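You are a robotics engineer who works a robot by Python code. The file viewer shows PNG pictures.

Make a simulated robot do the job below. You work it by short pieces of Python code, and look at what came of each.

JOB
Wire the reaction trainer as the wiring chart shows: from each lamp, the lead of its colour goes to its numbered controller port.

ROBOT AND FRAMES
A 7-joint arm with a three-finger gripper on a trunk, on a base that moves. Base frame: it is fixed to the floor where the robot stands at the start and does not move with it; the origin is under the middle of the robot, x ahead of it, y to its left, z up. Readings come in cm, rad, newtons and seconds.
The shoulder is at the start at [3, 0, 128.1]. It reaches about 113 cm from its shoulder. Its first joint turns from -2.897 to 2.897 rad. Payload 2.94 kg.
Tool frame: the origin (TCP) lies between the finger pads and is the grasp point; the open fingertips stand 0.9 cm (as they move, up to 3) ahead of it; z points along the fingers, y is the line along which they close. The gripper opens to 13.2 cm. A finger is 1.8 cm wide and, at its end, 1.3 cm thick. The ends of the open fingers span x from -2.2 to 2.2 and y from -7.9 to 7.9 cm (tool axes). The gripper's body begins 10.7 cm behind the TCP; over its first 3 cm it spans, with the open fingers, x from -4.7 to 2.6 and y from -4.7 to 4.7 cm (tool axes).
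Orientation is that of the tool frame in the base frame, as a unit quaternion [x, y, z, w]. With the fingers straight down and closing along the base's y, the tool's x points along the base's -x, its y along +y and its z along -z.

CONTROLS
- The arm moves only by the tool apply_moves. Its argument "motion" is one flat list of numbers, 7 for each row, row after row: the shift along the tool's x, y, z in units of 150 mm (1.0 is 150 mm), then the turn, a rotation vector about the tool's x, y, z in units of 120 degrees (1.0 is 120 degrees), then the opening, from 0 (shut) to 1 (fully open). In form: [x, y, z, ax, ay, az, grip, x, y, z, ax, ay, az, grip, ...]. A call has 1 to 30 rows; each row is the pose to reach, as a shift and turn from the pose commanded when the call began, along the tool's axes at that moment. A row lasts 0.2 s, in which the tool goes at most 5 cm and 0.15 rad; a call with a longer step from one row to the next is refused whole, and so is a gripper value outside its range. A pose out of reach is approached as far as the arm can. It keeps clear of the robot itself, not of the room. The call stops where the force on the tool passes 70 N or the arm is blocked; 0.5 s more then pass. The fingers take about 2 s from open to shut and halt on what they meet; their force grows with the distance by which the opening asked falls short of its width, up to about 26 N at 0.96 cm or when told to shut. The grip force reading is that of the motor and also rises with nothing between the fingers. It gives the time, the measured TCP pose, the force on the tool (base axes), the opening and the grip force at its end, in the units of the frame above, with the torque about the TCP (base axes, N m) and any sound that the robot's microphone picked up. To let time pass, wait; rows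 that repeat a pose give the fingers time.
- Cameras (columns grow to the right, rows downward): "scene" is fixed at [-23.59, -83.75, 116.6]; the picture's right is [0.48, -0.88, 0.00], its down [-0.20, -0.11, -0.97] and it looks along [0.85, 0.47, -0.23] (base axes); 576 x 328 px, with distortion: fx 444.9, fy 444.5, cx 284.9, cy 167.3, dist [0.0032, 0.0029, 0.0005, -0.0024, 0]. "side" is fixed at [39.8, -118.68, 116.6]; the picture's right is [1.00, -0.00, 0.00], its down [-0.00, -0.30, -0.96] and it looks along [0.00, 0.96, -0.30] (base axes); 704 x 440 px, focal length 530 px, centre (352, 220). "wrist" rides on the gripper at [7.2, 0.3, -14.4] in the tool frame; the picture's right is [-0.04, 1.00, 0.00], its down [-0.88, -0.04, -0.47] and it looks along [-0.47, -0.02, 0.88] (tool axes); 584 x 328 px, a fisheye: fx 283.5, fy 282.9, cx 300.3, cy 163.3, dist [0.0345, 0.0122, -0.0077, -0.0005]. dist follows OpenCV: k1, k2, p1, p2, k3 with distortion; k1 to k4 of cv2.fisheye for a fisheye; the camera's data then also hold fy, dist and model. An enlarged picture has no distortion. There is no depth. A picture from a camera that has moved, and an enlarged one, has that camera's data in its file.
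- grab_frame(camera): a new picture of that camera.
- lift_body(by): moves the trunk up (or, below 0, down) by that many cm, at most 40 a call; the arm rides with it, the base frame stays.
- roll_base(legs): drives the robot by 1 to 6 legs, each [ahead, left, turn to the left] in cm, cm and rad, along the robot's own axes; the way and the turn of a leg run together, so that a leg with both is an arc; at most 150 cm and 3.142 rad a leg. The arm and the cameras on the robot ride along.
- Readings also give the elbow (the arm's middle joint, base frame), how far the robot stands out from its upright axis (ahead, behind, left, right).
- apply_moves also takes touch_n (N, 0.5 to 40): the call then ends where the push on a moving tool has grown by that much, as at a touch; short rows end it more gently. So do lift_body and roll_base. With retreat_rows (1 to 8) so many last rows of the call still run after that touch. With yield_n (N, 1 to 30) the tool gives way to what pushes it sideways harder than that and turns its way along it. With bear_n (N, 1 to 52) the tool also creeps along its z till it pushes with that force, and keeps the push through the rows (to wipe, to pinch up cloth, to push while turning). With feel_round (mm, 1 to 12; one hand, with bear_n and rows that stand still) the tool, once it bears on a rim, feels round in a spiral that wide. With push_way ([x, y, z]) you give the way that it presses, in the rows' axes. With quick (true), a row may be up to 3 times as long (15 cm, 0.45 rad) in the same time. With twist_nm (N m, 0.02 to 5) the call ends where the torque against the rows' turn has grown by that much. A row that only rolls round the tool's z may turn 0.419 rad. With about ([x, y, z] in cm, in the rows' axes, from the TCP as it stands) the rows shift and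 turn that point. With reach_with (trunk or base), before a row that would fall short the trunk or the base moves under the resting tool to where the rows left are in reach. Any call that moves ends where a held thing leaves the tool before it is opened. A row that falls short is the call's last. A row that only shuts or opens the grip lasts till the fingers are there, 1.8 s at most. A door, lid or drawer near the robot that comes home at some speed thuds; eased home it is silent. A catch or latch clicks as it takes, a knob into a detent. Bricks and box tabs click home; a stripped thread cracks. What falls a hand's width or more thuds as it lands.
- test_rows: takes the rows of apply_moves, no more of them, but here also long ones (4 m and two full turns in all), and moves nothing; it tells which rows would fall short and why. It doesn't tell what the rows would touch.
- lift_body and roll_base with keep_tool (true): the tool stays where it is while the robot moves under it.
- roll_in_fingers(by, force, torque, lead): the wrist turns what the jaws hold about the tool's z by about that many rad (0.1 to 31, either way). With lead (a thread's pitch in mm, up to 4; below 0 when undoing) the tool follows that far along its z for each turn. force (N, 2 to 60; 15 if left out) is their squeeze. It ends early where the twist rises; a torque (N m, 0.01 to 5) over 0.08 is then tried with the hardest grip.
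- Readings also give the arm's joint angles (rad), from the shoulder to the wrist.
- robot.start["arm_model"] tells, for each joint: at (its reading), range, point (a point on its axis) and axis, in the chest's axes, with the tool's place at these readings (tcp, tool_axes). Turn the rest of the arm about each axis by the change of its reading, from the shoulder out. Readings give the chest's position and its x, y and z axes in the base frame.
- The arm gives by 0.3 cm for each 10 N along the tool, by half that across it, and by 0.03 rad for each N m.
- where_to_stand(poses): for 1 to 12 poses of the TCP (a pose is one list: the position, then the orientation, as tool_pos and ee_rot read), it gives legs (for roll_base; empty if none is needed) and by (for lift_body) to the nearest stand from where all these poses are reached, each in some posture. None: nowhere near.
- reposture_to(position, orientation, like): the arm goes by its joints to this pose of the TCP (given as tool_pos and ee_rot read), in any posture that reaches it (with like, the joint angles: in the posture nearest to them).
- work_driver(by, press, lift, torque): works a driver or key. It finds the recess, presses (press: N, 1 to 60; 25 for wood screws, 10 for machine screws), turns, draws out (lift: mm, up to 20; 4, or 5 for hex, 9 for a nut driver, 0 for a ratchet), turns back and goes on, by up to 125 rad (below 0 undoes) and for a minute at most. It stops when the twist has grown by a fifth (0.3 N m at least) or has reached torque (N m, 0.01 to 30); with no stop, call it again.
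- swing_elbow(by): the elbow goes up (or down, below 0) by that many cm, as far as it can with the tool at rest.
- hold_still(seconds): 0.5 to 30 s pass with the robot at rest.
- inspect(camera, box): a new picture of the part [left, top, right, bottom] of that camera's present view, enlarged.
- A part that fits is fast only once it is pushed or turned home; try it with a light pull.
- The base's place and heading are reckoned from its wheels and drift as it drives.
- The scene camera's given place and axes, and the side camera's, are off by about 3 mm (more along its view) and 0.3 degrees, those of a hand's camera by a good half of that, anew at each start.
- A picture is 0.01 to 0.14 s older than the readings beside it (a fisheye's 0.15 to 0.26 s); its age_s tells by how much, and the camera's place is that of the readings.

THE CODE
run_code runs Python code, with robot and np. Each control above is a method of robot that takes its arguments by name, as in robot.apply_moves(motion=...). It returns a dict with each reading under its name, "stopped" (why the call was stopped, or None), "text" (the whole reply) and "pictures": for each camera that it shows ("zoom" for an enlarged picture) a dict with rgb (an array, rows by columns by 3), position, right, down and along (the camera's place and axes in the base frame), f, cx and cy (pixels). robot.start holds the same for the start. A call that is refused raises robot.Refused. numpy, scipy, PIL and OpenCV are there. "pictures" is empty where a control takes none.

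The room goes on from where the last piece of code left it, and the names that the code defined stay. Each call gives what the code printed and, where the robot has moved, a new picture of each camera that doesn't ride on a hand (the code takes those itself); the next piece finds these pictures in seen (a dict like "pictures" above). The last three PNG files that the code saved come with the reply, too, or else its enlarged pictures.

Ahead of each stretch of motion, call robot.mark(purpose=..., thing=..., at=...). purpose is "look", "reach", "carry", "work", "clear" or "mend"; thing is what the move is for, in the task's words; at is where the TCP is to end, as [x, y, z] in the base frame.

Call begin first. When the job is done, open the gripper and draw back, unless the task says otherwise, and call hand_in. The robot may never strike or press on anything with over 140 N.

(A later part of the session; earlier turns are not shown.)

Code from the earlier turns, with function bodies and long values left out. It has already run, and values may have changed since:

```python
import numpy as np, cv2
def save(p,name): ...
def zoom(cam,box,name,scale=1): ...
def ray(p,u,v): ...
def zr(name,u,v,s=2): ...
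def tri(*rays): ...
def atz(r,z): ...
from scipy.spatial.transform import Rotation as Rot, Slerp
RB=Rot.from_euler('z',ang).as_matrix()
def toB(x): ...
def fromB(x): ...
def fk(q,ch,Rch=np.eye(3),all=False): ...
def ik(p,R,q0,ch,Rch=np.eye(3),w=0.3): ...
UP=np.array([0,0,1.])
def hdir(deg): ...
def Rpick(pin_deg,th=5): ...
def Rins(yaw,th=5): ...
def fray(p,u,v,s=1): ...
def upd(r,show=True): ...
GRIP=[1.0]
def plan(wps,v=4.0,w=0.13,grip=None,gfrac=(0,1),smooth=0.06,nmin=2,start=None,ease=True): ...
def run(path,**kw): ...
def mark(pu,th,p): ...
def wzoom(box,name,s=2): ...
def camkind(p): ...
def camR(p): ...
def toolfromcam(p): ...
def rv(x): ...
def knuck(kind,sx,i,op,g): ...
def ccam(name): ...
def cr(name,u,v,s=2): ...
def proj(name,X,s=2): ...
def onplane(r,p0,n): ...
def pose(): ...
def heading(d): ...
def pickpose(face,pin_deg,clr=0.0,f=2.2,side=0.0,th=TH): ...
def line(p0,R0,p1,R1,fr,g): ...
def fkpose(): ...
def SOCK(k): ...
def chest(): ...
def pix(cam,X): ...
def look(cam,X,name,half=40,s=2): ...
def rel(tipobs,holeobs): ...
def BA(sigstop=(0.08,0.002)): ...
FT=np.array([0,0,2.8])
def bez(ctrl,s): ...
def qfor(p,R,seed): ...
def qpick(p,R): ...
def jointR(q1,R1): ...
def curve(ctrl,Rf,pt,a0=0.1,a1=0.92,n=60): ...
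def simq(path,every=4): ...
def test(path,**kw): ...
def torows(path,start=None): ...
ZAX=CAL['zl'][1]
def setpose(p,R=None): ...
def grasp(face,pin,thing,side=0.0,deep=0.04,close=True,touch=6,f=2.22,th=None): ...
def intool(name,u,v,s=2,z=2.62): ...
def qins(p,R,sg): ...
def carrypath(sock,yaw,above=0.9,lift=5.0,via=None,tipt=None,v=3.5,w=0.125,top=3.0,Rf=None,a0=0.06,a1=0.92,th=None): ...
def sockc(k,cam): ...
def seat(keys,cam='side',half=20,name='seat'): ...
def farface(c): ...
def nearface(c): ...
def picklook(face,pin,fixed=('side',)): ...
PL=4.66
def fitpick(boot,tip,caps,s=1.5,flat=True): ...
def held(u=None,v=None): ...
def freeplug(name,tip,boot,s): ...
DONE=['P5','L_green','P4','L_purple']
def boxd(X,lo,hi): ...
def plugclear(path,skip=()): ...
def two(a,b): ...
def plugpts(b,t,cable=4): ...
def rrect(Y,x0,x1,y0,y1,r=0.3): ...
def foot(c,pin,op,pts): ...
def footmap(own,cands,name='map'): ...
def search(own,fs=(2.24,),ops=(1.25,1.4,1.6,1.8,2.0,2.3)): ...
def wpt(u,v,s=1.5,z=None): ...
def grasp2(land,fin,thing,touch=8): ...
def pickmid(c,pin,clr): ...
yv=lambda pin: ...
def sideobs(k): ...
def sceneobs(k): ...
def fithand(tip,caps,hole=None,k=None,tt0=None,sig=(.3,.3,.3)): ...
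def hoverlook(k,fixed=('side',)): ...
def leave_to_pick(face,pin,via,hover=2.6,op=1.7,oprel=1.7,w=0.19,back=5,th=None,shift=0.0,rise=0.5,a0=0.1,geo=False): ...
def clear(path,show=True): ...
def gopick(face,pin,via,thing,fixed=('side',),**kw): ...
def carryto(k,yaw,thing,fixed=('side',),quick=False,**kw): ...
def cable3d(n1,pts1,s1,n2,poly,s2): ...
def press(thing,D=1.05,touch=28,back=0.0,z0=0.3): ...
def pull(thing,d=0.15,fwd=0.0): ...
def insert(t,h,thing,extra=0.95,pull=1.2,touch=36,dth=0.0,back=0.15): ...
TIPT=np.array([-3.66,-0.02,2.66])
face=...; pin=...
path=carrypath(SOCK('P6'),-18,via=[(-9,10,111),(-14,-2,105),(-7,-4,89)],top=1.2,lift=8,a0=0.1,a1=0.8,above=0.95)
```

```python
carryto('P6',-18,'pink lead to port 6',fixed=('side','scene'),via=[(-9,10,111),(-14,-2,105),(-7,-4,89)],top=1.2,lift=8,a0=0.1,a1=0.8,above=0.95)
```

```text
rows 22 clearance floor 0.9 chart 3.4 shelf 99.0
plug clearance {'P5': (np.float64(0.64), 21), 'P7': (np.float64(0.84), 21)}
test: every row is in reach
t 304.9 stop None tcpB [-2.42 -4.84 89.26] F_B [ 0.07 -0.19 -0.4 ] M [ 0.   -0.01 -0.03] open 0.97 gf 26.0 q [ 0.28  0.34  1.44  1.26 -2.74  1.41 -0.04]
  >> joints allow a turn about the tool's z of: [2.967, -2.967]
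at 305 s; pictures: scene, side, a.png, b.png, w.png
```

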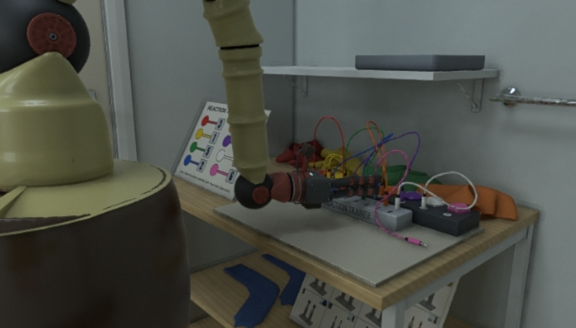

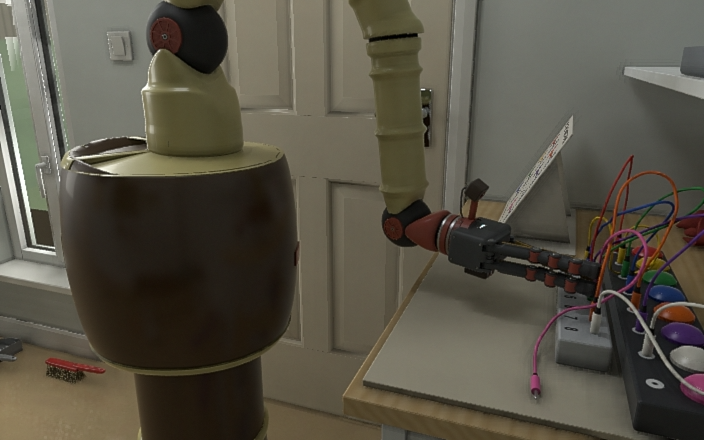

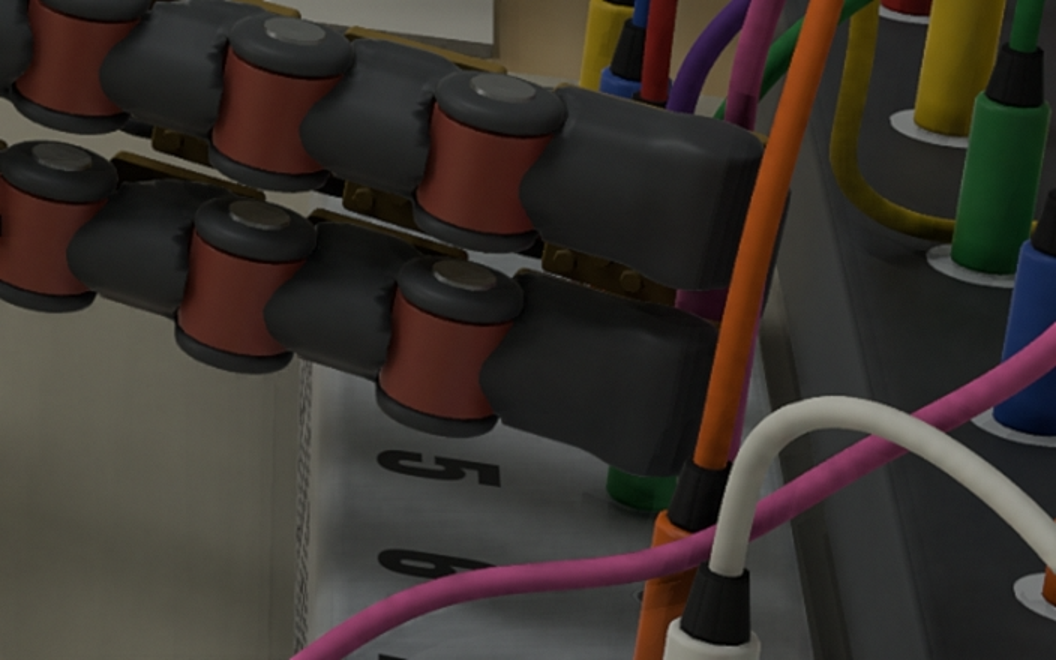

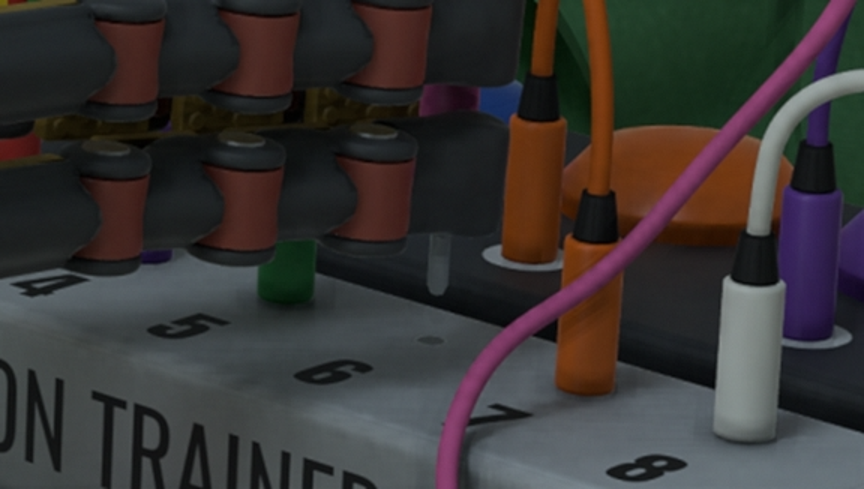

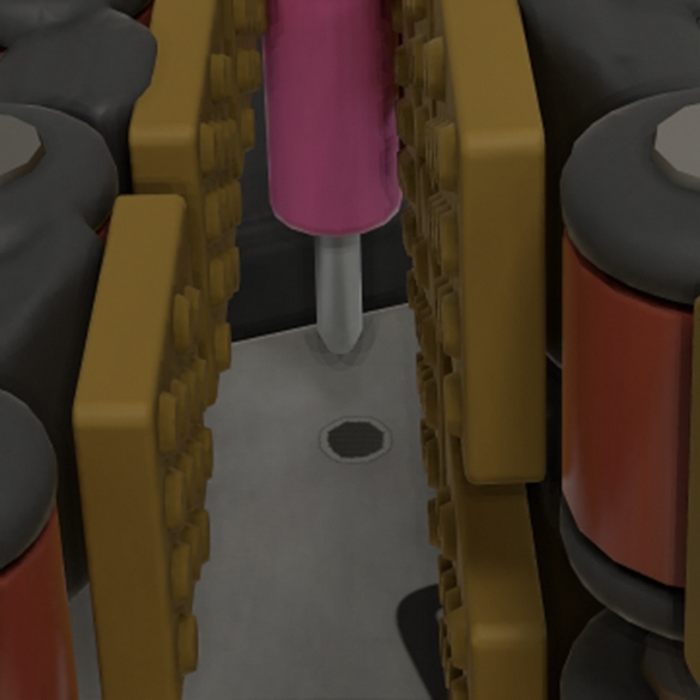

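```python
t,h=rel([('b',438,286,1.5),('w',340,333,1.2)],[('b',430,341,1.5),('w',355,439,1.2)])
print(toB(t),toB(h),toB(SOCK('P6')))
```

```text
tip [-0.05 -5.75 85.46] [0.02 0.02] hole [-0.23 -5.78 84.52] [0.01 0.01] hole-tip [-0.18 -0.03 -0.94]
[-0.05 -5.75 85.46] [-0.23 -5.78 84.52] [-0.2  -5.8  84.57]
at 305 s; pictures: none, as the robot has not moved
```

```python
r=insert(t,h,'pink lead into port 6',extra=0.95,pull=1.15)
print(r['text'][-600:])
look('scene',SOCK('P6')+UP*1.5,'b',6,1.5) if False else None
```

```text
tip in tool [-3.71 -0.02  2.77] D 3.19
t 309.5 stop None tcpB [-2.54 -4.95 86.99] F_B [ 3.54 -3.16 -7.2 ] M [-0.04  0.03 -0.03] open 0.97 gf 25.7 q [ 0.28  0.4   1.44  1.22 -2.74  1.43 -0.03]
  >> mean force: [0.49, -3.67, -5.79]
  >> joints allow a turn about the tool's z of: [2.967, -2.967]
  >> heard: snap
pos: [69.59, -54.06, 86.99]
ee_rot: [0.69, -0.244, 0.643, 0.226]
ft_force: [2.2, -4.2, -7.2]
mean force: [0.49, -3.67, -5.79]
moment: [-0.03, 0.04, -0.03]
opening: 0.97
grip_force: 25.7
joint angles: [0.279, 0.401, 1.436, 1.216, -2.74, 1.426, -0.03]
elbow: [40.75, -35.01, 130.03]
joints allow a turn about the tool's z of: [2.967, -2.967]
trunk travel left (down, up): [-25.8, 28.2]
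robot x, y, heading: [9.87, -27.07, 0.001]
stands out: [63.0, 27.5, 27.2, 30.2]
chest position: [10.43, -27.26, 119.34]
chest axes: [[1.0, 0.0011, -0.0052], [-0.0011, 1.0, 0.0012], [0.0052, -0.0012, 1.0]]
heard: snap
at 310 s; pictures: scene, side
```

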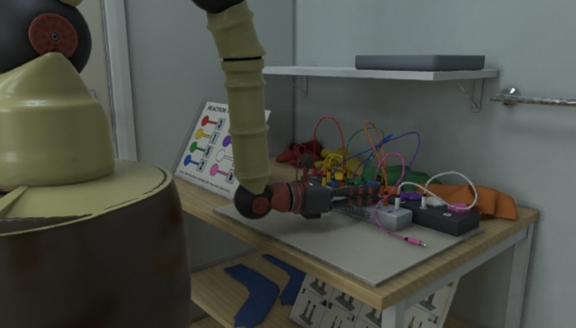

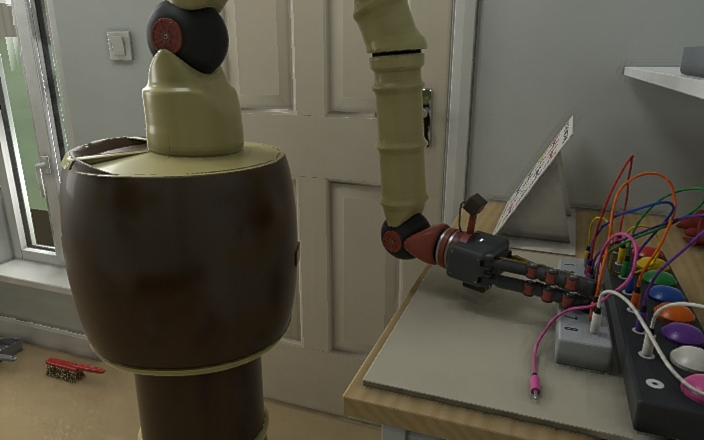

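```python
DONE.append('P6')
X=fromB([-6.4,-21,81.4])
look('side',X,'a',40,1.5);look('scene',X,'b',36,1.5);look('side',fromB([-1,-14,86]),'c',110,1.0)
```

```text
at 310 s; pictures: a.png, b.png, c.png
```

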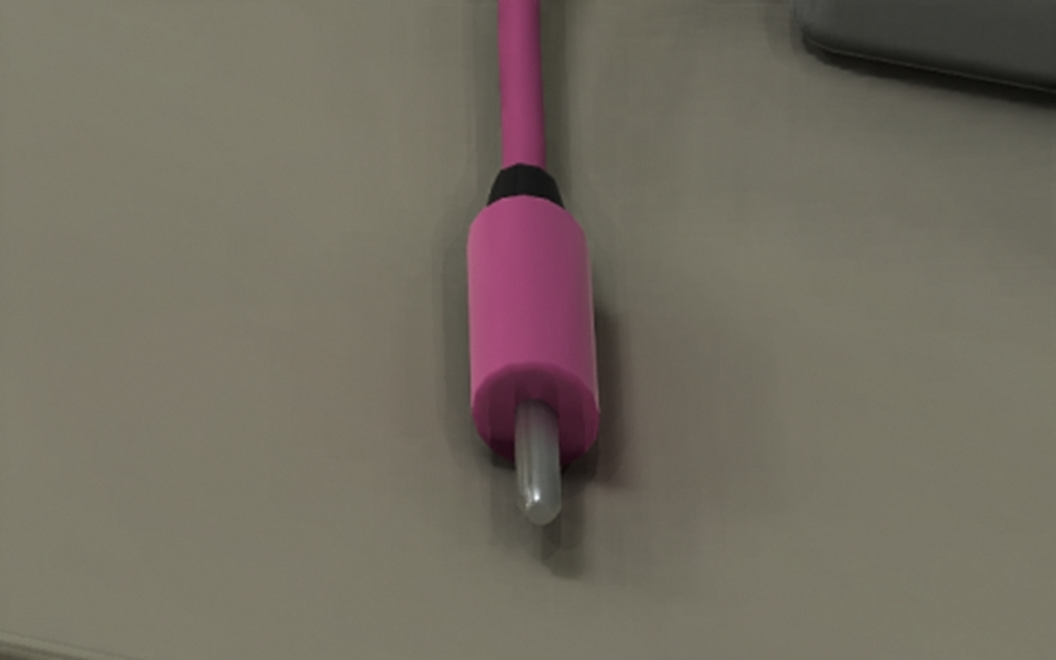

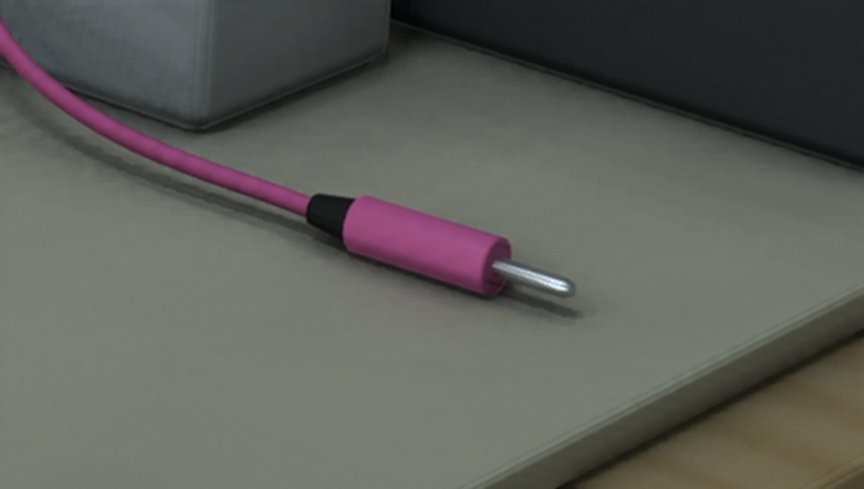

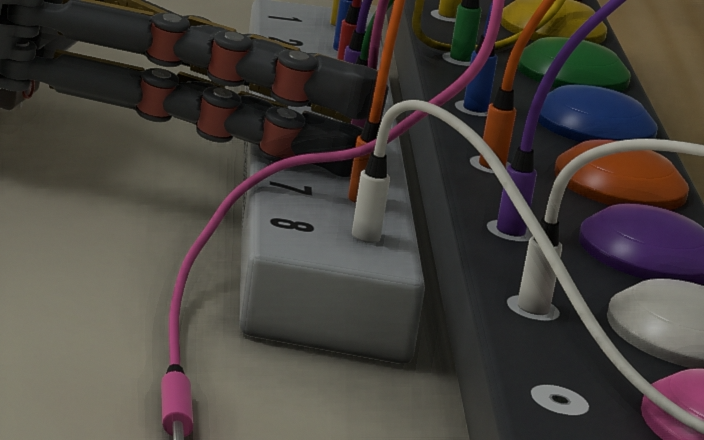

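```python
tp=two((540,506),(566,288));bt=two((523,182),(310,206));print(toB(tp),toB(bt),np.linalg.norm(tp-bt))
face,pin=freeplug('a',(540,506),(523,184),1.5);print(toB(face),pin)
f2,p2=freeplug('b',(566,288),(310,206),1.5);print(toB(f2),p2)
a=(tp-bt);a[2]=0;a/=np.linalg.norm(a);face=(tp+bt)/2+a*(3.38-PL/2);face[2]=ZAX;pin=heading(a);print(toB(face),pin)
path=leave_to_pick(face,pin,[(-17,0,101),(-20,-14,100)],w=0.205,oprel=1.55,back=8,rise=0.3,a0=0.13);clear(path);plugclear(path,skip=['P6']);r=test(path)
for p,R,g in path: print(np.round(toB(p+R@FT),1), np.round(toB(p),1), np.round(RB.T@R[:,2],2),np.round(RB.T@R[:,0],2),round(g*13.2,2))
```

```text
[ -6.25 -23.38  81.43] [ -6.56 -18.71  81.47] 4.6873179836983745
tip [ -6.25 -23.41  81.44] boot [ -6.56 -18.69  81.44] len 4.74 pin -86.3
[ -6.34 -22.1   81.44] -86.26235286346926
tip [ -6.26 -23.38  81.44] boot [ -6.5  -18.66  81.44] len 4.72 pin -87.1
[ -6.32 -22.07  81.44] -87.05724249862315
[ -6.34 -22.09  81.44] -86.17702278835344
rows 26 clearance floor -0.1 chart 23.0 shelf 99.0
plug clearance {'P5': (np.float64(0.23), 0), 'P7': (np.float64(0.53), 0)}
test: every row is in reach
[ 0.1 -6.  86.8] [-2.5 -5.1 87. ] [ 0.95 -0.31 -0.07] [ 0.07 -0.03  1.  ] 1.55
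[-0.4 -5.8 87. ] [-3.1 -4.9 87.2] [ 0.95 -0.31 -0.07] [ 0.07 -0.03  1.  ] 1.55
[-1.6 -5.4 87.4] [-4.3 -4.5 87.6] [ 0.95 -0.31 -0.07] [ 0.07 -0.03  1.  ] 1.55
[-3.9 -4.7 88.6] [-6.5 -3.8 88.8] [ 0.95 -0.31 -0.07] [ 0.07 -0.03  1.  ] 1.55
[-7.  -4.1 90.8] [-9.6 -3.  91. ] [ 0.91 -0.4  -0.08] [ 0.05 -0.09  0.99] 1.55
[-9.1 -4.1 92.4] [-11.4  -2.6  92.7] [ 0.83 -0.54 -0.11] [ 0.   -0.2   0.98] 1.55
[-10.5  -4.4  93.5] [-12.6  -2.6  94. ] [ 0.73 -0.66 -0.15] [-0.08 -0.3   0.95] 1.55
[-11.6  -4.9  94.5] [-13.4  -2.8  95. ] [ 0.62 -0.76 -0.19] [-0.18 -0.37  0.91] 1.55
[-12.5  -5.5  95.2] [-13.9  -3.2  95.8] [ 0.51 -0.83 -0.24] [-0.3  -0.43  0.85] 1.55
[-13.1  -6.2  95.7] [-14.2  -3.8  96.5] [ 0.38 -0.88 -0.29] [-0.43 -0.45  0.78] 1.55
[-13.6  -7.   96. ] [-14.3  -4.5  97. ] [ 0.27 -0.9  -0.35] [-0.56 -0.44  0.7 ] 1.55
[-13.9  -7.8  96.2] [-14.3  -5.3  97.4] [ 0.15 -0.9  -0.41] [-0.69 -0.4   0.61] 1.55
[-14.   -8.7  96.3] [-14.2  -6.3  97.6] [ 0.05 -0.88 -0.48] [-0.8  -0.32  0.51] 1.55
[-14.1  -9.7  96.2] [-13.9  -7.3  97.7] [-0.04 -0.84 -0.54] [-0.88 -0.22  0.41] 1.55
[-13.9 -10.6  96. ] [-13.6  -8.4  97.7] [-0.12 -0.78 -0.61] [-0.95 -0.1   0.31] 1.7
[-13.7 -11.6  95.7] [-13.2  -9.6  97.6] [-0.17 -0.72 -0.68] [-0.98  0.04  0.21] 1.7
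[-13.4 -12.6  95.3] [-12.8 -10.8  97.3] [-0.21 -0.64 -0.74] [-0.97  0.19  0.12] 1.7
[-12.9 -13.6  94.7] [-12.2 -12.   96.9] [-0.24 -0.55 -0.8 ] [-0.94  0.35  0.03] 1.7
[-12.3 -14.6  94. ] [-11.7 -13.3  96.4] [-0.24 -0.47 -0.85] [-0.87  0.5  -0.03] 1.7
[-11.6 -15.6  93.2] [-11.  -14.5  95.7] [-0.22 -0.38 -0.9 ] [-0.76  0.64 -0.08] 1.7
[-10.8 -16.6  92.1] [-10.3 -15.7  94.7] [-0.19 -0.3  -0.93] [-0.63  0.77 -0.11] 1.7
[ -9.9 -17.5  90.9] [ -9.4 -16.9  93.6] [-0.15 -0.22 -0.96] [-0.48  0.87 -0.12] 1.7
[ -8.8 -18.4  89.4] [ -8.5 -18.   92.1] [-0.09 -0.15 -0.98] [-0.31  0.94 -0.11] 1.7
[ -7.6 -19.3  87.4] [ -7.5 -19.   90.2] [-0.02 -0.09 -1.  ] [-0.13  0.99 -0.08] 1.7
[ -6.7 -19.8  85. ] [ -6.7 -19.6  87.8] [ 0.   -0.07 -1.  ] [-0.07  1.   -0.07] 1.7
[ -6.5 -19.9  83.7] [ -6.5 -19.7  86.5] [ 0.   -0.07 -1.  ] [-0.07  1.   -0.07] 1.7
at 310 s; pictures: scene, side
```

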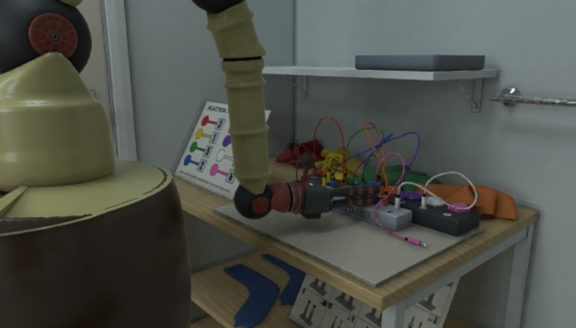

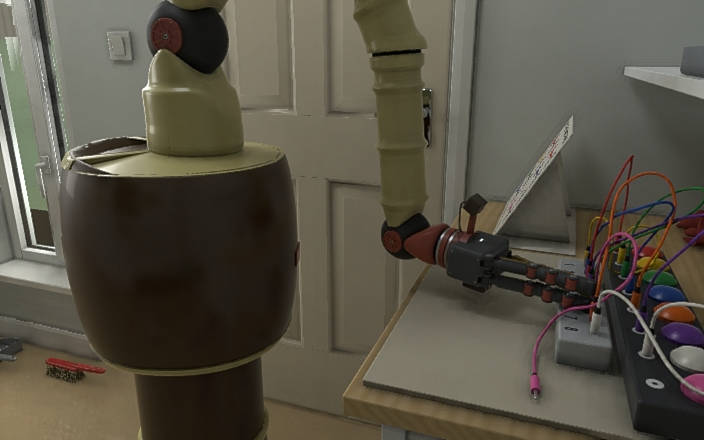

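```python
gopick(face,pin,[(-17,0,101),(-20,-14,100)],'pink lead, free plug',fixed=('side','scene'),w=0.205,oprel=1.55,back=8,rise=0.3,a0=0.13)
```

```text
rows 26 clearance floor -0.1 chart 23.0 shelf 99.0
plug clearance {'P5': (np.float64(0.23), 0), 'P7': (np.float64(0.53), 0)}
test: every row is in reach
t 316.5 stop None tcpB [ -6.31 -19.63  86.79] F_B [-0.26 -0.74 -0.8 ] M [ 0.01 -0.02  0.  ] open 1.6 gf 0.1 q [ 0.66  0.26  1.17  0.92 -0.1   0.76  1.26]
  >> joints allow a turn about the tool's z of: [1.745, -4.189]
at 316 s; pictures: scene, side, a.png, b.png, w.png
```

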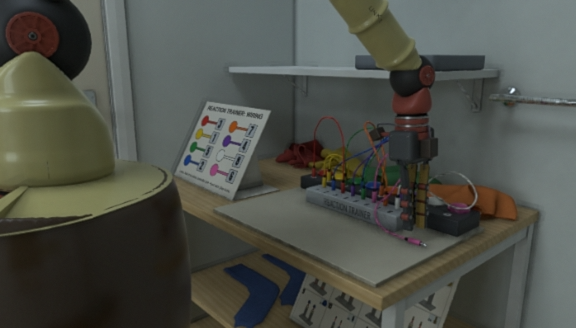

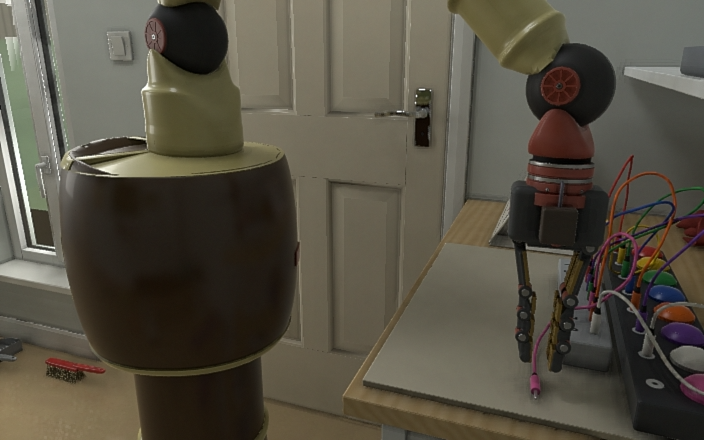

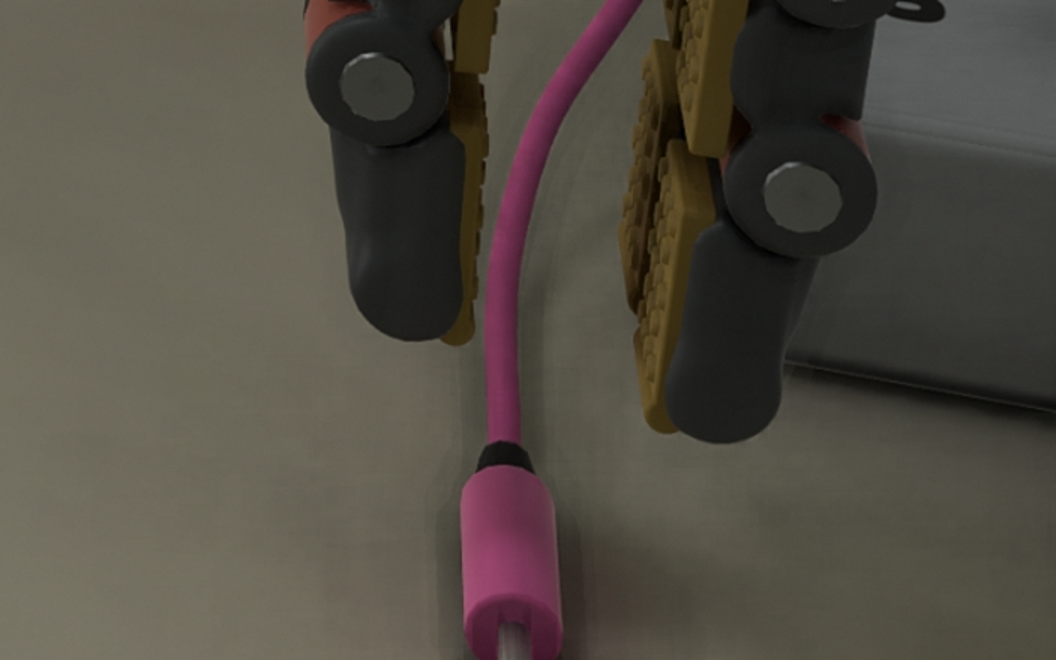

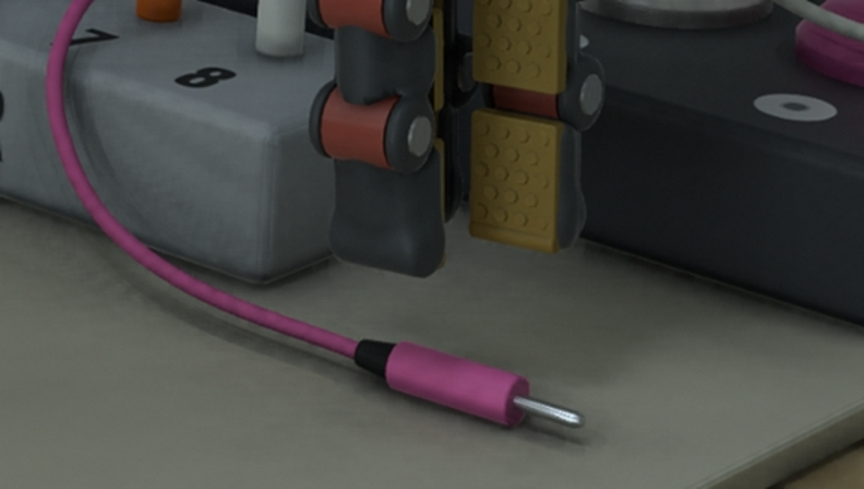

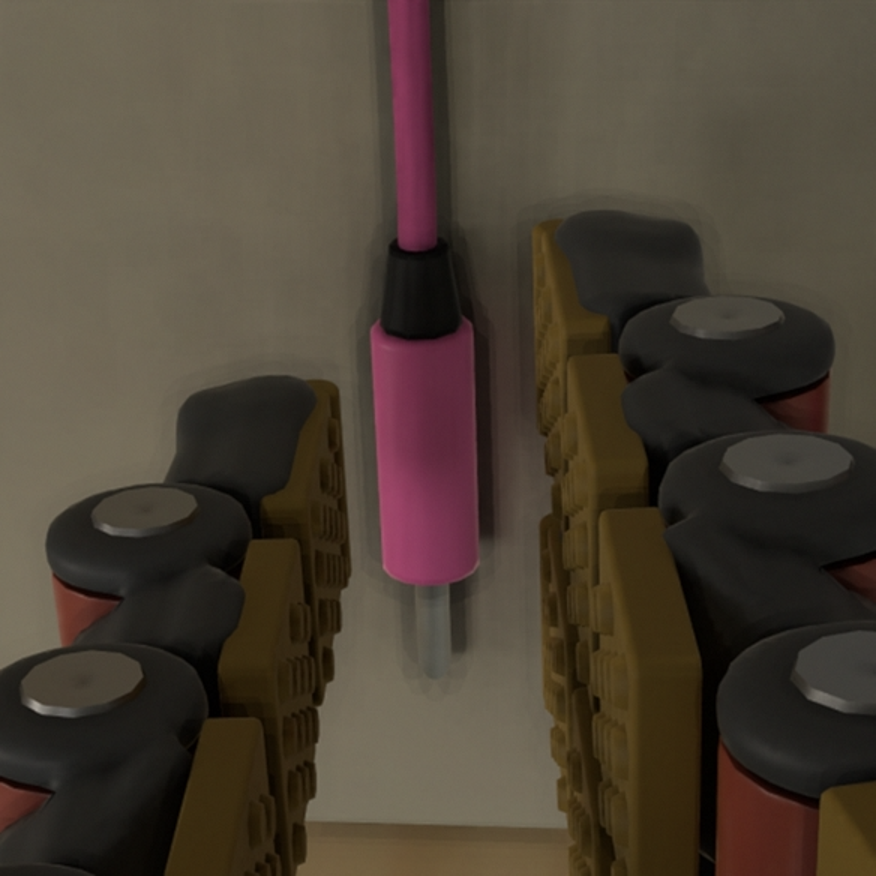

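```python
face,pin=fitpick([('w',418,243),('a',504,457),('b',358,352)],[('w',434,663),('b',577,420)],[('a',('T',-1,0),377,87),('a',('F',-1,0),802,197),('b',('T',-1,0),420,133),('b',('F',-1,0),590,94)])
```

```text
dp [ 0.07 -0.   -0.1 ] face [ -6.32 -22.13  81.44] pin -86.1 pitch -0.2 maxres 2.1
at 316 s; pictures: none, as the robot has not moved
```

```python
grasp(face,pin,'pink lead, free plug',f=2.3,deep=0.07); held()
```

```text
t 319.9 stop None tcpB [ -6.53 -19.55  83.85] F_B [ 0.28 -0.75  0.7 ] M [-0.    0.01  0.01] open 0.99 gf 25.8 q [ 0.66  0.29  1.22  0.85 -0.1   0.74  1.27]
  >> mean force: [0.22, 0.36, 1.55]
  >> joints allow a turn about the tool's z of: [1.745, -4.189]
at 320 s; pictures: scene, side, w.png
```

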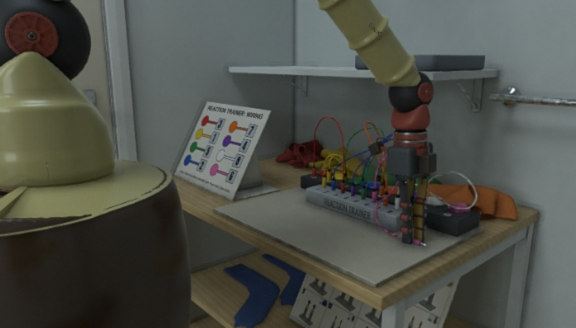

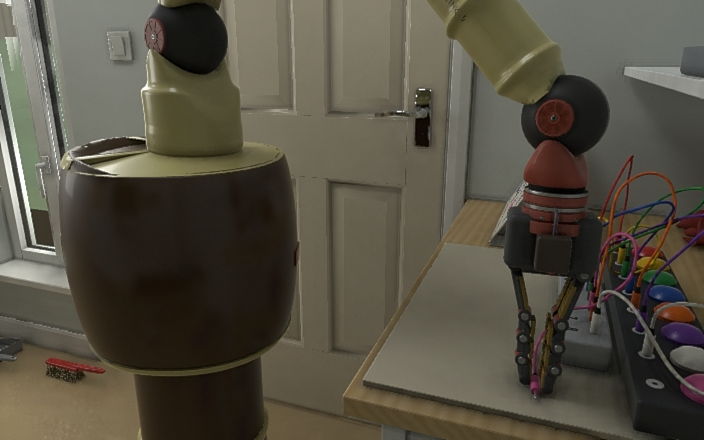

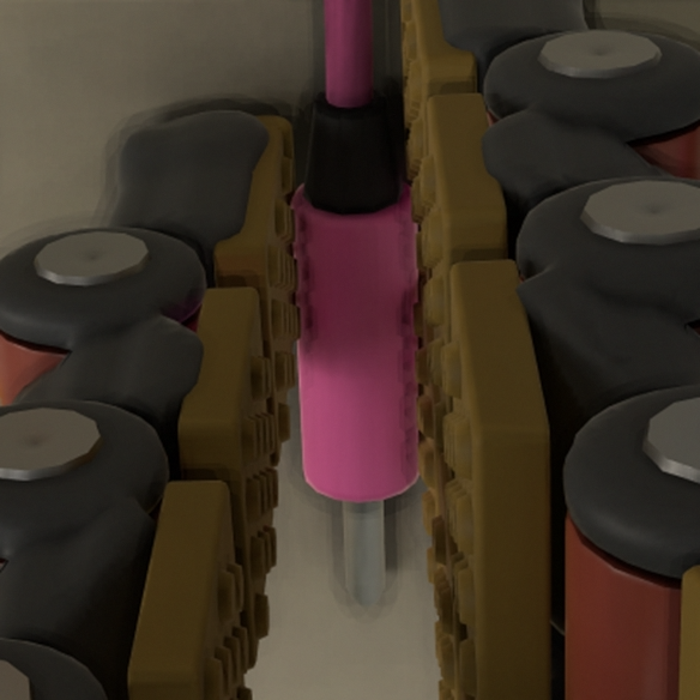

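```python
print(toB(SOCK('L_pink')))
for yaw in (0,3,6):
    path=carrypath(SOCK('L_pink'),yaw,via=[(-5,-24,96)],top=4,lift=7,a0=0.1,a1=0.82,above=0.95,tipt=np.array([-3.6,-0.02,2.68]))
    clear(path); plugclear(path); r=test(path)
for p,R,g in path: print(np.round(toB(p+R@TIPT),1), np.round(toB(p),1), np.round(RB.T@R[:,2],2),np.round(RB.T@R[:,0],2))
print(r['text'])
```

```text
[  4.87 -21.26  84.57]
rows 22 clearance floor 0.8 chart 34.3 shelf 17.9
plug clearance {}
test: every row is in reach
rows 22 clearance floor 0.8 chart 34.3 shelf 18.0
plug clearance {}
test: every row is in reach
rows 21 clearance floor 0.9 chart 34.3 shelf 17.8
plug clearance {}
test: every row is in reach
[ -6.2 -23.5  82.5] [ -6.5 -19.7  84.9] [ 0.01 -0.07 -1.  ] [-0.07  1.   -0.07]
[ -6.2 -23.5  84.8] [ -6.4 -19.7  87.2] [ 0.01 -0.07 -1.  ] [-0.06  1.   -0.07]
[ -5.9 -23.5  87.4] [ -6.1 -19.9  90. ] [ 0.06 -0.   -1.  ] [-0.  1. -0.]
[ -5.7 -23.5  88.8] [ -5.8 -20.1  91.7] [ 0.13  0.07 -0.99] [0.07 0.99 0.08]
[ -5.4 -23.5  89.9] [ -5.4 -20.3  93. ] [ 0.2   0.13 -0.97] [0.13 0.98 0.16]
[ -5.  -23.5  90.7] [ -5.1 -20.5  94.1] [ 0.28  0.19 -0.94] [0.18 0.95 0.25]
[ -4.6 -23.4  91.3] [ -4.7 -20.7  94.9] [ 0.35  0.24 -0.9 ] [0.23 0.91 0.33]
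[ -4.2 -23.4  91.7] [ -4.3 -20.9  95.5] [ 0.43  0.28 -0.86] [0.27 0.87 0.42]
[ -3.7 -23.3  92.1] [ -4.  -21.2  96.1] [ 0.5   0.31 -0.8 ] [0.3  0.81 0.5 ]
[ -3.2 -23.2  92.3] [ -3.6 -21.4  96.4] [ 0.58  0.34 -0.74] [0.32 0.75 0.58]
[ -2.7 -23.1  92.5] [ -3.2 -21.5  96.7] [ 0.65  0.35 -0.68] [0.33 0.68 0.66]
[ -2.1 -23.   92.5] [ -2.8 -21.7  96.8] [ 0.71  0.35 -0.61] [0.33 0.6  0.73]
[ -1.5 -22.8  92.5] [ -2.4 -21.9  96.8] [ 0.78  0.34 -0.53] [0.31 0.52 0.8 ]
[ -0.9 -22.7  92.4] [ -2.  -22.   96.7] [ 0.83  0.32 -0.45] [0.29 0.43 0.85]
[ -0.2 -22.5  92.1] [ -1.5 -22.1  96.4] [ 0.88  0.3  -0.37] [0.26 0.34 0.9 ]
[  0.6 -22.4  91.8] [ -1.  -22.1  96. ] [ 0.92  0.26 -0.29] [0.22 0.25 0.94]
[  1.4 -22.1  91.3] [ -0.4 -22.1  95.4] [ 0.95  0.21 -0.21] [0.18 0.17 0.97]
[  2.4 -21.9  90.5] [  0.2 -22.1  94.5] [ 0.98  0.16 -0.13] [0.12 0.08 0.99]
[  3.8 -21.5  88.7] [  1.5 -21.8  92.6] [ 0.99  0.1  -0.07] [0.07 0.01 1.  ]
[  4.7 -21.3  86.6] [  2.3 -21.6  90.4] [ 0.99  0.1  -0.07] [0.07 0.01 1.  ]
[  4.8 -21.3  85.5] [  2.5 -21.5  89.3] [ 0.99  0.1  -0.07] [0.07 0.01 1.  ]
every row is in reach
at 320 s; pictures: scene, side
```

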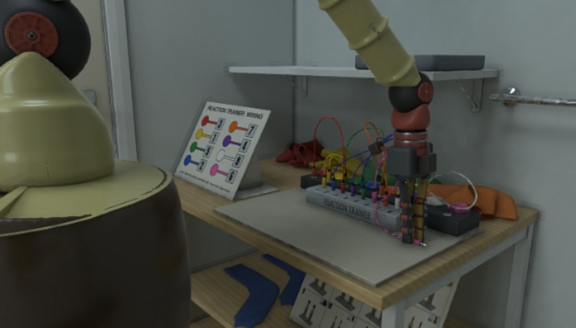

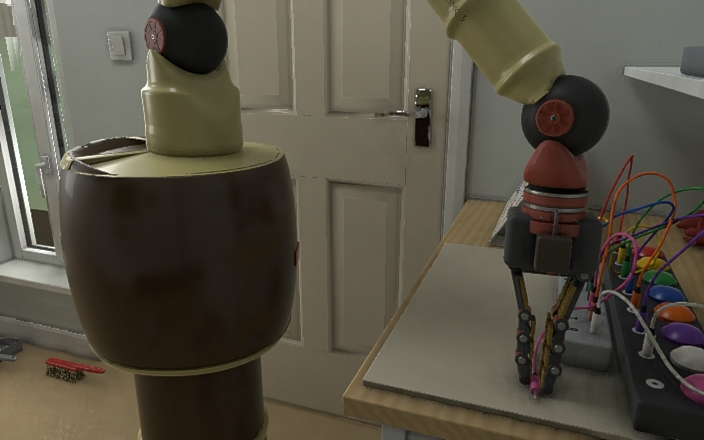

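```python
carryto('L_pink',3,'pink lead to the pink lamp',fixed=('side','scene'),via=[(-5,-24,96)],top=4,lift=7,a0=0.1,a1=0.82,above=0.95,tipt=np.array([-3.6,-0.02,2.68]))
```

```text
rows 22 clearance floor 0.8 chart 34.3 shelf 18.0
plug clearance {}
test: every row is in reach
t 325.1 stop None tcpB [  2.51 -21.41  89.23] F_B [-0.22  0.02 -0.6 ] M [-0.01 -0.    0.  ] open 0.99 gf 25.5 q [0.88 0.33 1.66 0.74 2.51 1.15 0.25]
  >> joints allow a turn about the tool's z of: [2.793, -3.142]
at 325 s; pictures: scene, side, a.png, b.png, w.png
```

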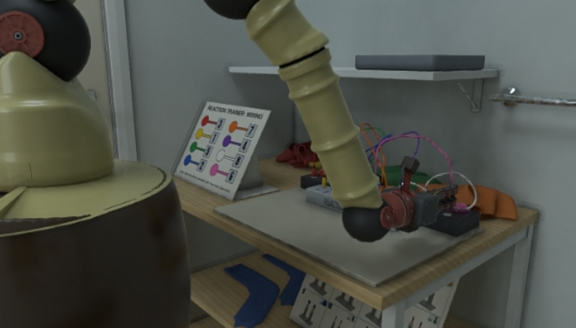

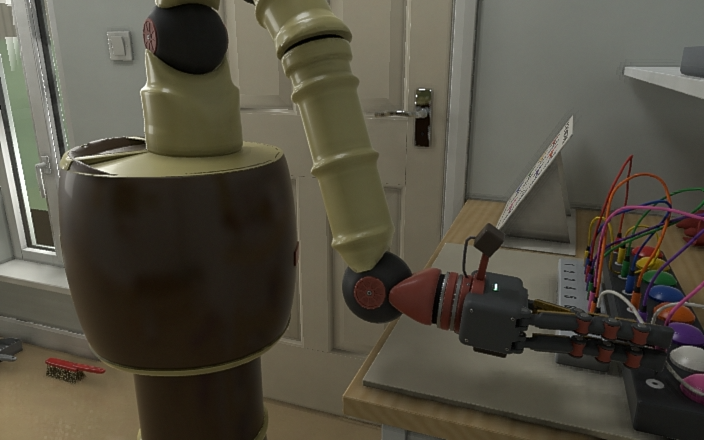

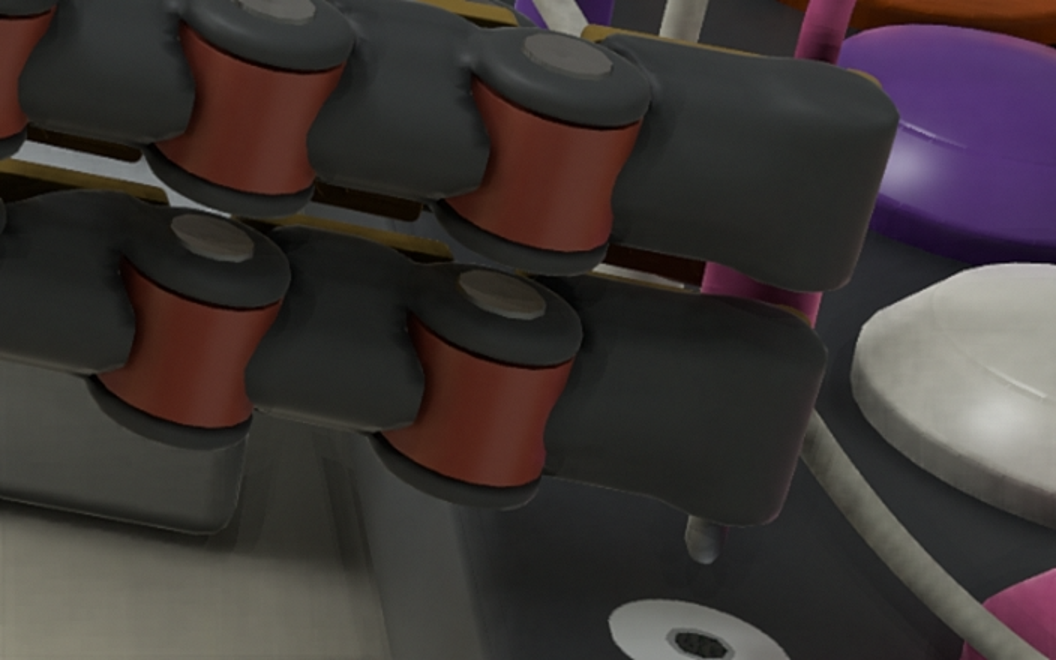

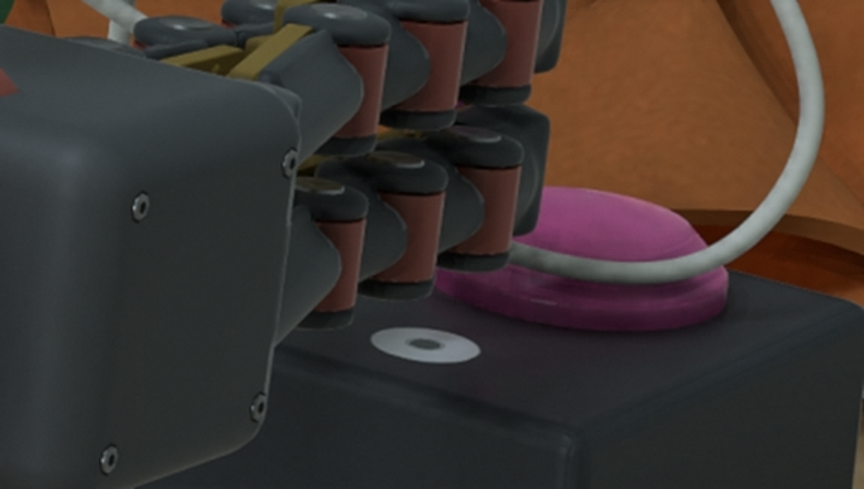

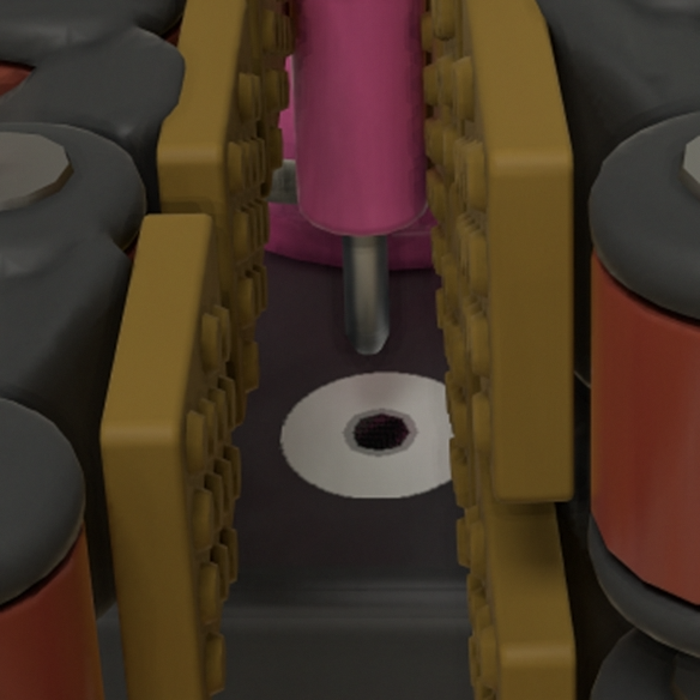

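```python
t,h=rel([('a',704,545,1.5),('w',368,334,1.2)],[('a',699,643,1.5),('w',381,432,1.2)])
```

```text
tip [  4.73 -21.34  85.71] [0.03 0.03] hole [  4.84 -21.4   84.65] [0.02 0.02] hole-tip [ 0.11 -0.06 -1.06]
at 325 s; pictures: none, as the robot has not moved
```

```python
r=insert(t,h,'pink lead into the pink lamp',extra=0.92,pull=1.12)
```

```text
tip in tool [-3.44 -0.03  2.61] D 3.28
t 329.5 stop None tcpB [  2.57 -21.39  86.96] F_B [ 0.21  2.   -5.2 ] M [-0.03  0.02  0.06] open 0.99 gf 25.5 q [0.88 0.44 1.58 0.75 2.52 1.19 0.22]
  >> mean force: [0.88, 1.83, -3.12]
  >> joints allow a turn about the tool's z of: [2.793, -3.142]
  >> heard: snap
at 330 s; pictures: scene, side
```

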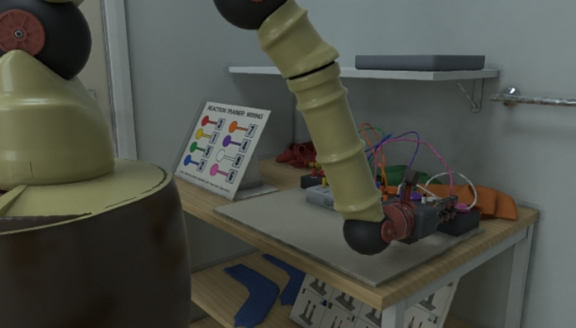

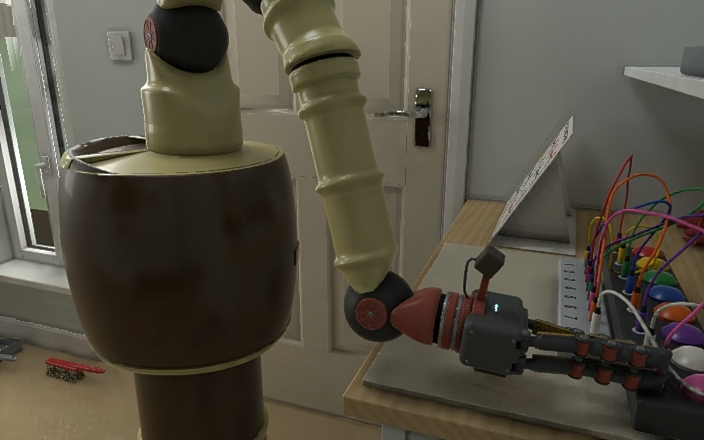

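```python
DONE.append('L_pink')
look('wrist',SOCK('L_pink')+UP*0.8,'w',30,1.2)
```

```text
at 330 s; pictures: w.png
```

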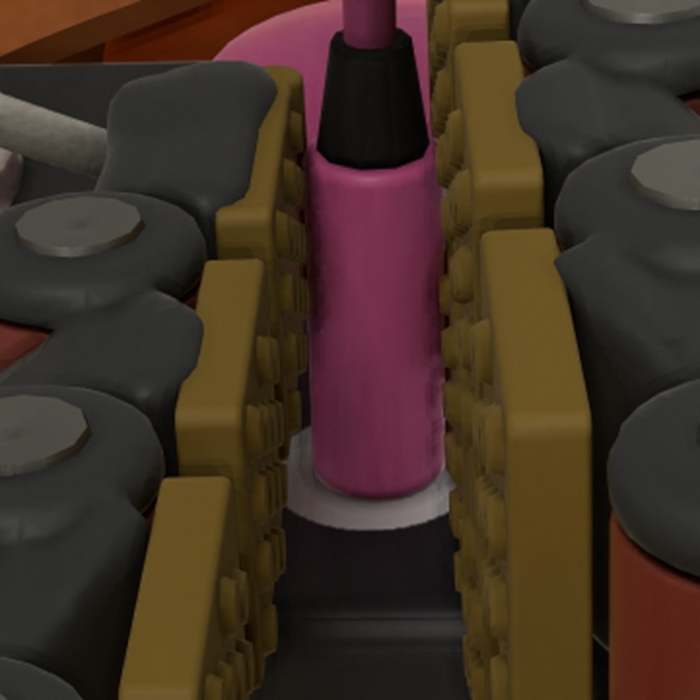

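```python
p0,R0=pose();hb=-R0[:,2].copy();hb[2]=0;hb/=np.linalg.norm(hb)
s0=(p0+hb*0.6+UP*0.15,R0);op=1.8/13.2
pre=[(p0,R0,op),(s0[0],R0,op)];f0=s0[0]+R0@FT
R1=Rins(3,24);sl=Slerp([0,1],Rot.from_matrix([R0,R1]))
wps=curve([f0,f0+hb*10+UP*2.5,fromB([-11,-22,102])],lambda a:sl(a).as_matrix(),FT,a0=0.25,a1=1.0)
g=GRIP[0];GRIP[0]=op;path=pre+plan(wps,v=2.6,w=0.1,smooth=0.01,start=s0,grip=1.0,gfrac=(.5,1));GRIP[0]=g
for p,R,g in path: print(np.round(toB(p+R@FT),1), np.round(toB(p),1), np.round(RB.T@R[:,2],2),round(g*13.2,2))
ok=clear(path);plugclear(path,skip=['L_pink']);r=test(path)
if ok and 'every row' in r['text']:
    mark('clear','pink lead',path[-1][0]);run(path)
```

```text
[  5.3 -21.4  86.7] [  2.5 -21.6  86.9] [ 1.    0.05 -0.08] 1.8
[  4.7 -21.5  86.9] [  1.9 -21.6  87.1] [ 1.    0.05 -0.08] 1.8
[  3.8 -21.5  87.1] [  1.  -21.6  87.3] [ 1.    0.05 -0.08] 1.8
[  2.2 -21.6  87.6] [ -0.6 -21.7  87.9] [ 1.    0.05 -0.08] 1.8
[ -0.1 -21.7  88.8] [ -2.9 -21.8  89. ] [ 1.    0.05 -0.08] 1.8
[ -2.2 -21.8  90.1] [ -5.  -21.9  90.5] [ 0.99  0.05 -0.12] 1.8
[ -4.1 -21.9  91.8] [ -6.9 -22.   92.2] [ 0.98  0.05 -0.17] 1.8
[ -5.8 -21.9  93.5] [ -8.5 -22.1  94.2] [ 0.97  0.05 -0.23] 2.84
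[ -7.3 -21.9  95.5] [-10.  -22.1  96.3] [ 0.96  0.05 -0.29] 4.91
[ -8.7 -22.   97.6] [-11.3 -22.1  98.5] [ 0.94  0.05 -0.34] 6.98
[ -9.9 -22.   99.7] [-12.5 -22.1 100.8] [ 0.92  0.05 -0.38] 9.05
[-10.6 -22.  101.2] [-13.2 -22.1 102.4] [ 0.92  0.05 -0.4 ] 11.13
[-11. -22. 102.] [-13.6 -22.1 103.1] [ 0.91  0.05 -0.41] 13.2
rows 13 clearance floor -0.2 chart 43.8 shelf 23.3
plug clearance {}
test: every row is in reach
t 334.0 stop None tcpB [-13.47 -21.87 103.27] F_B [-0.36 -0.46  0.2 ] M [-0.02 -0.02  0.02] open 13.17 gf 0.0 q [ 1.08 -0.41  1.42  1.64  2.12  0.84  0.46]
  >> joints allow a turn about the tool's z of: [2.793, -1.222]
at 334 s; pictures: scene, side
```

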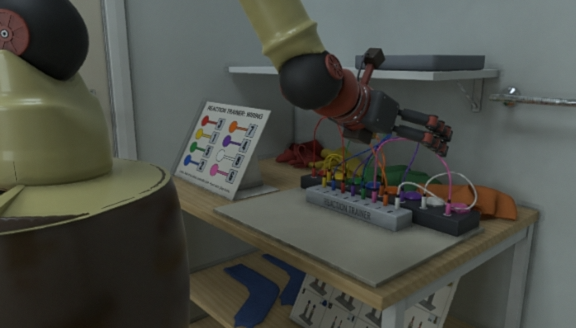

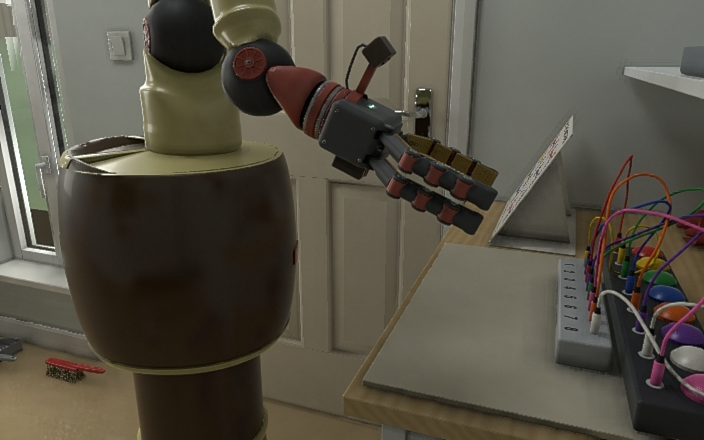

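```python
look('scene',fromB([-9,32,93]),'chart',62,1.6)
look('scene',fromB([-0.2,-1,86]),'ports',55,2)
look('scene',fromB([4.9,-10,87]),'lamps',70,2)
```

```text
at 334 s; pictures: chart.png, ports.png, lamps.png
```

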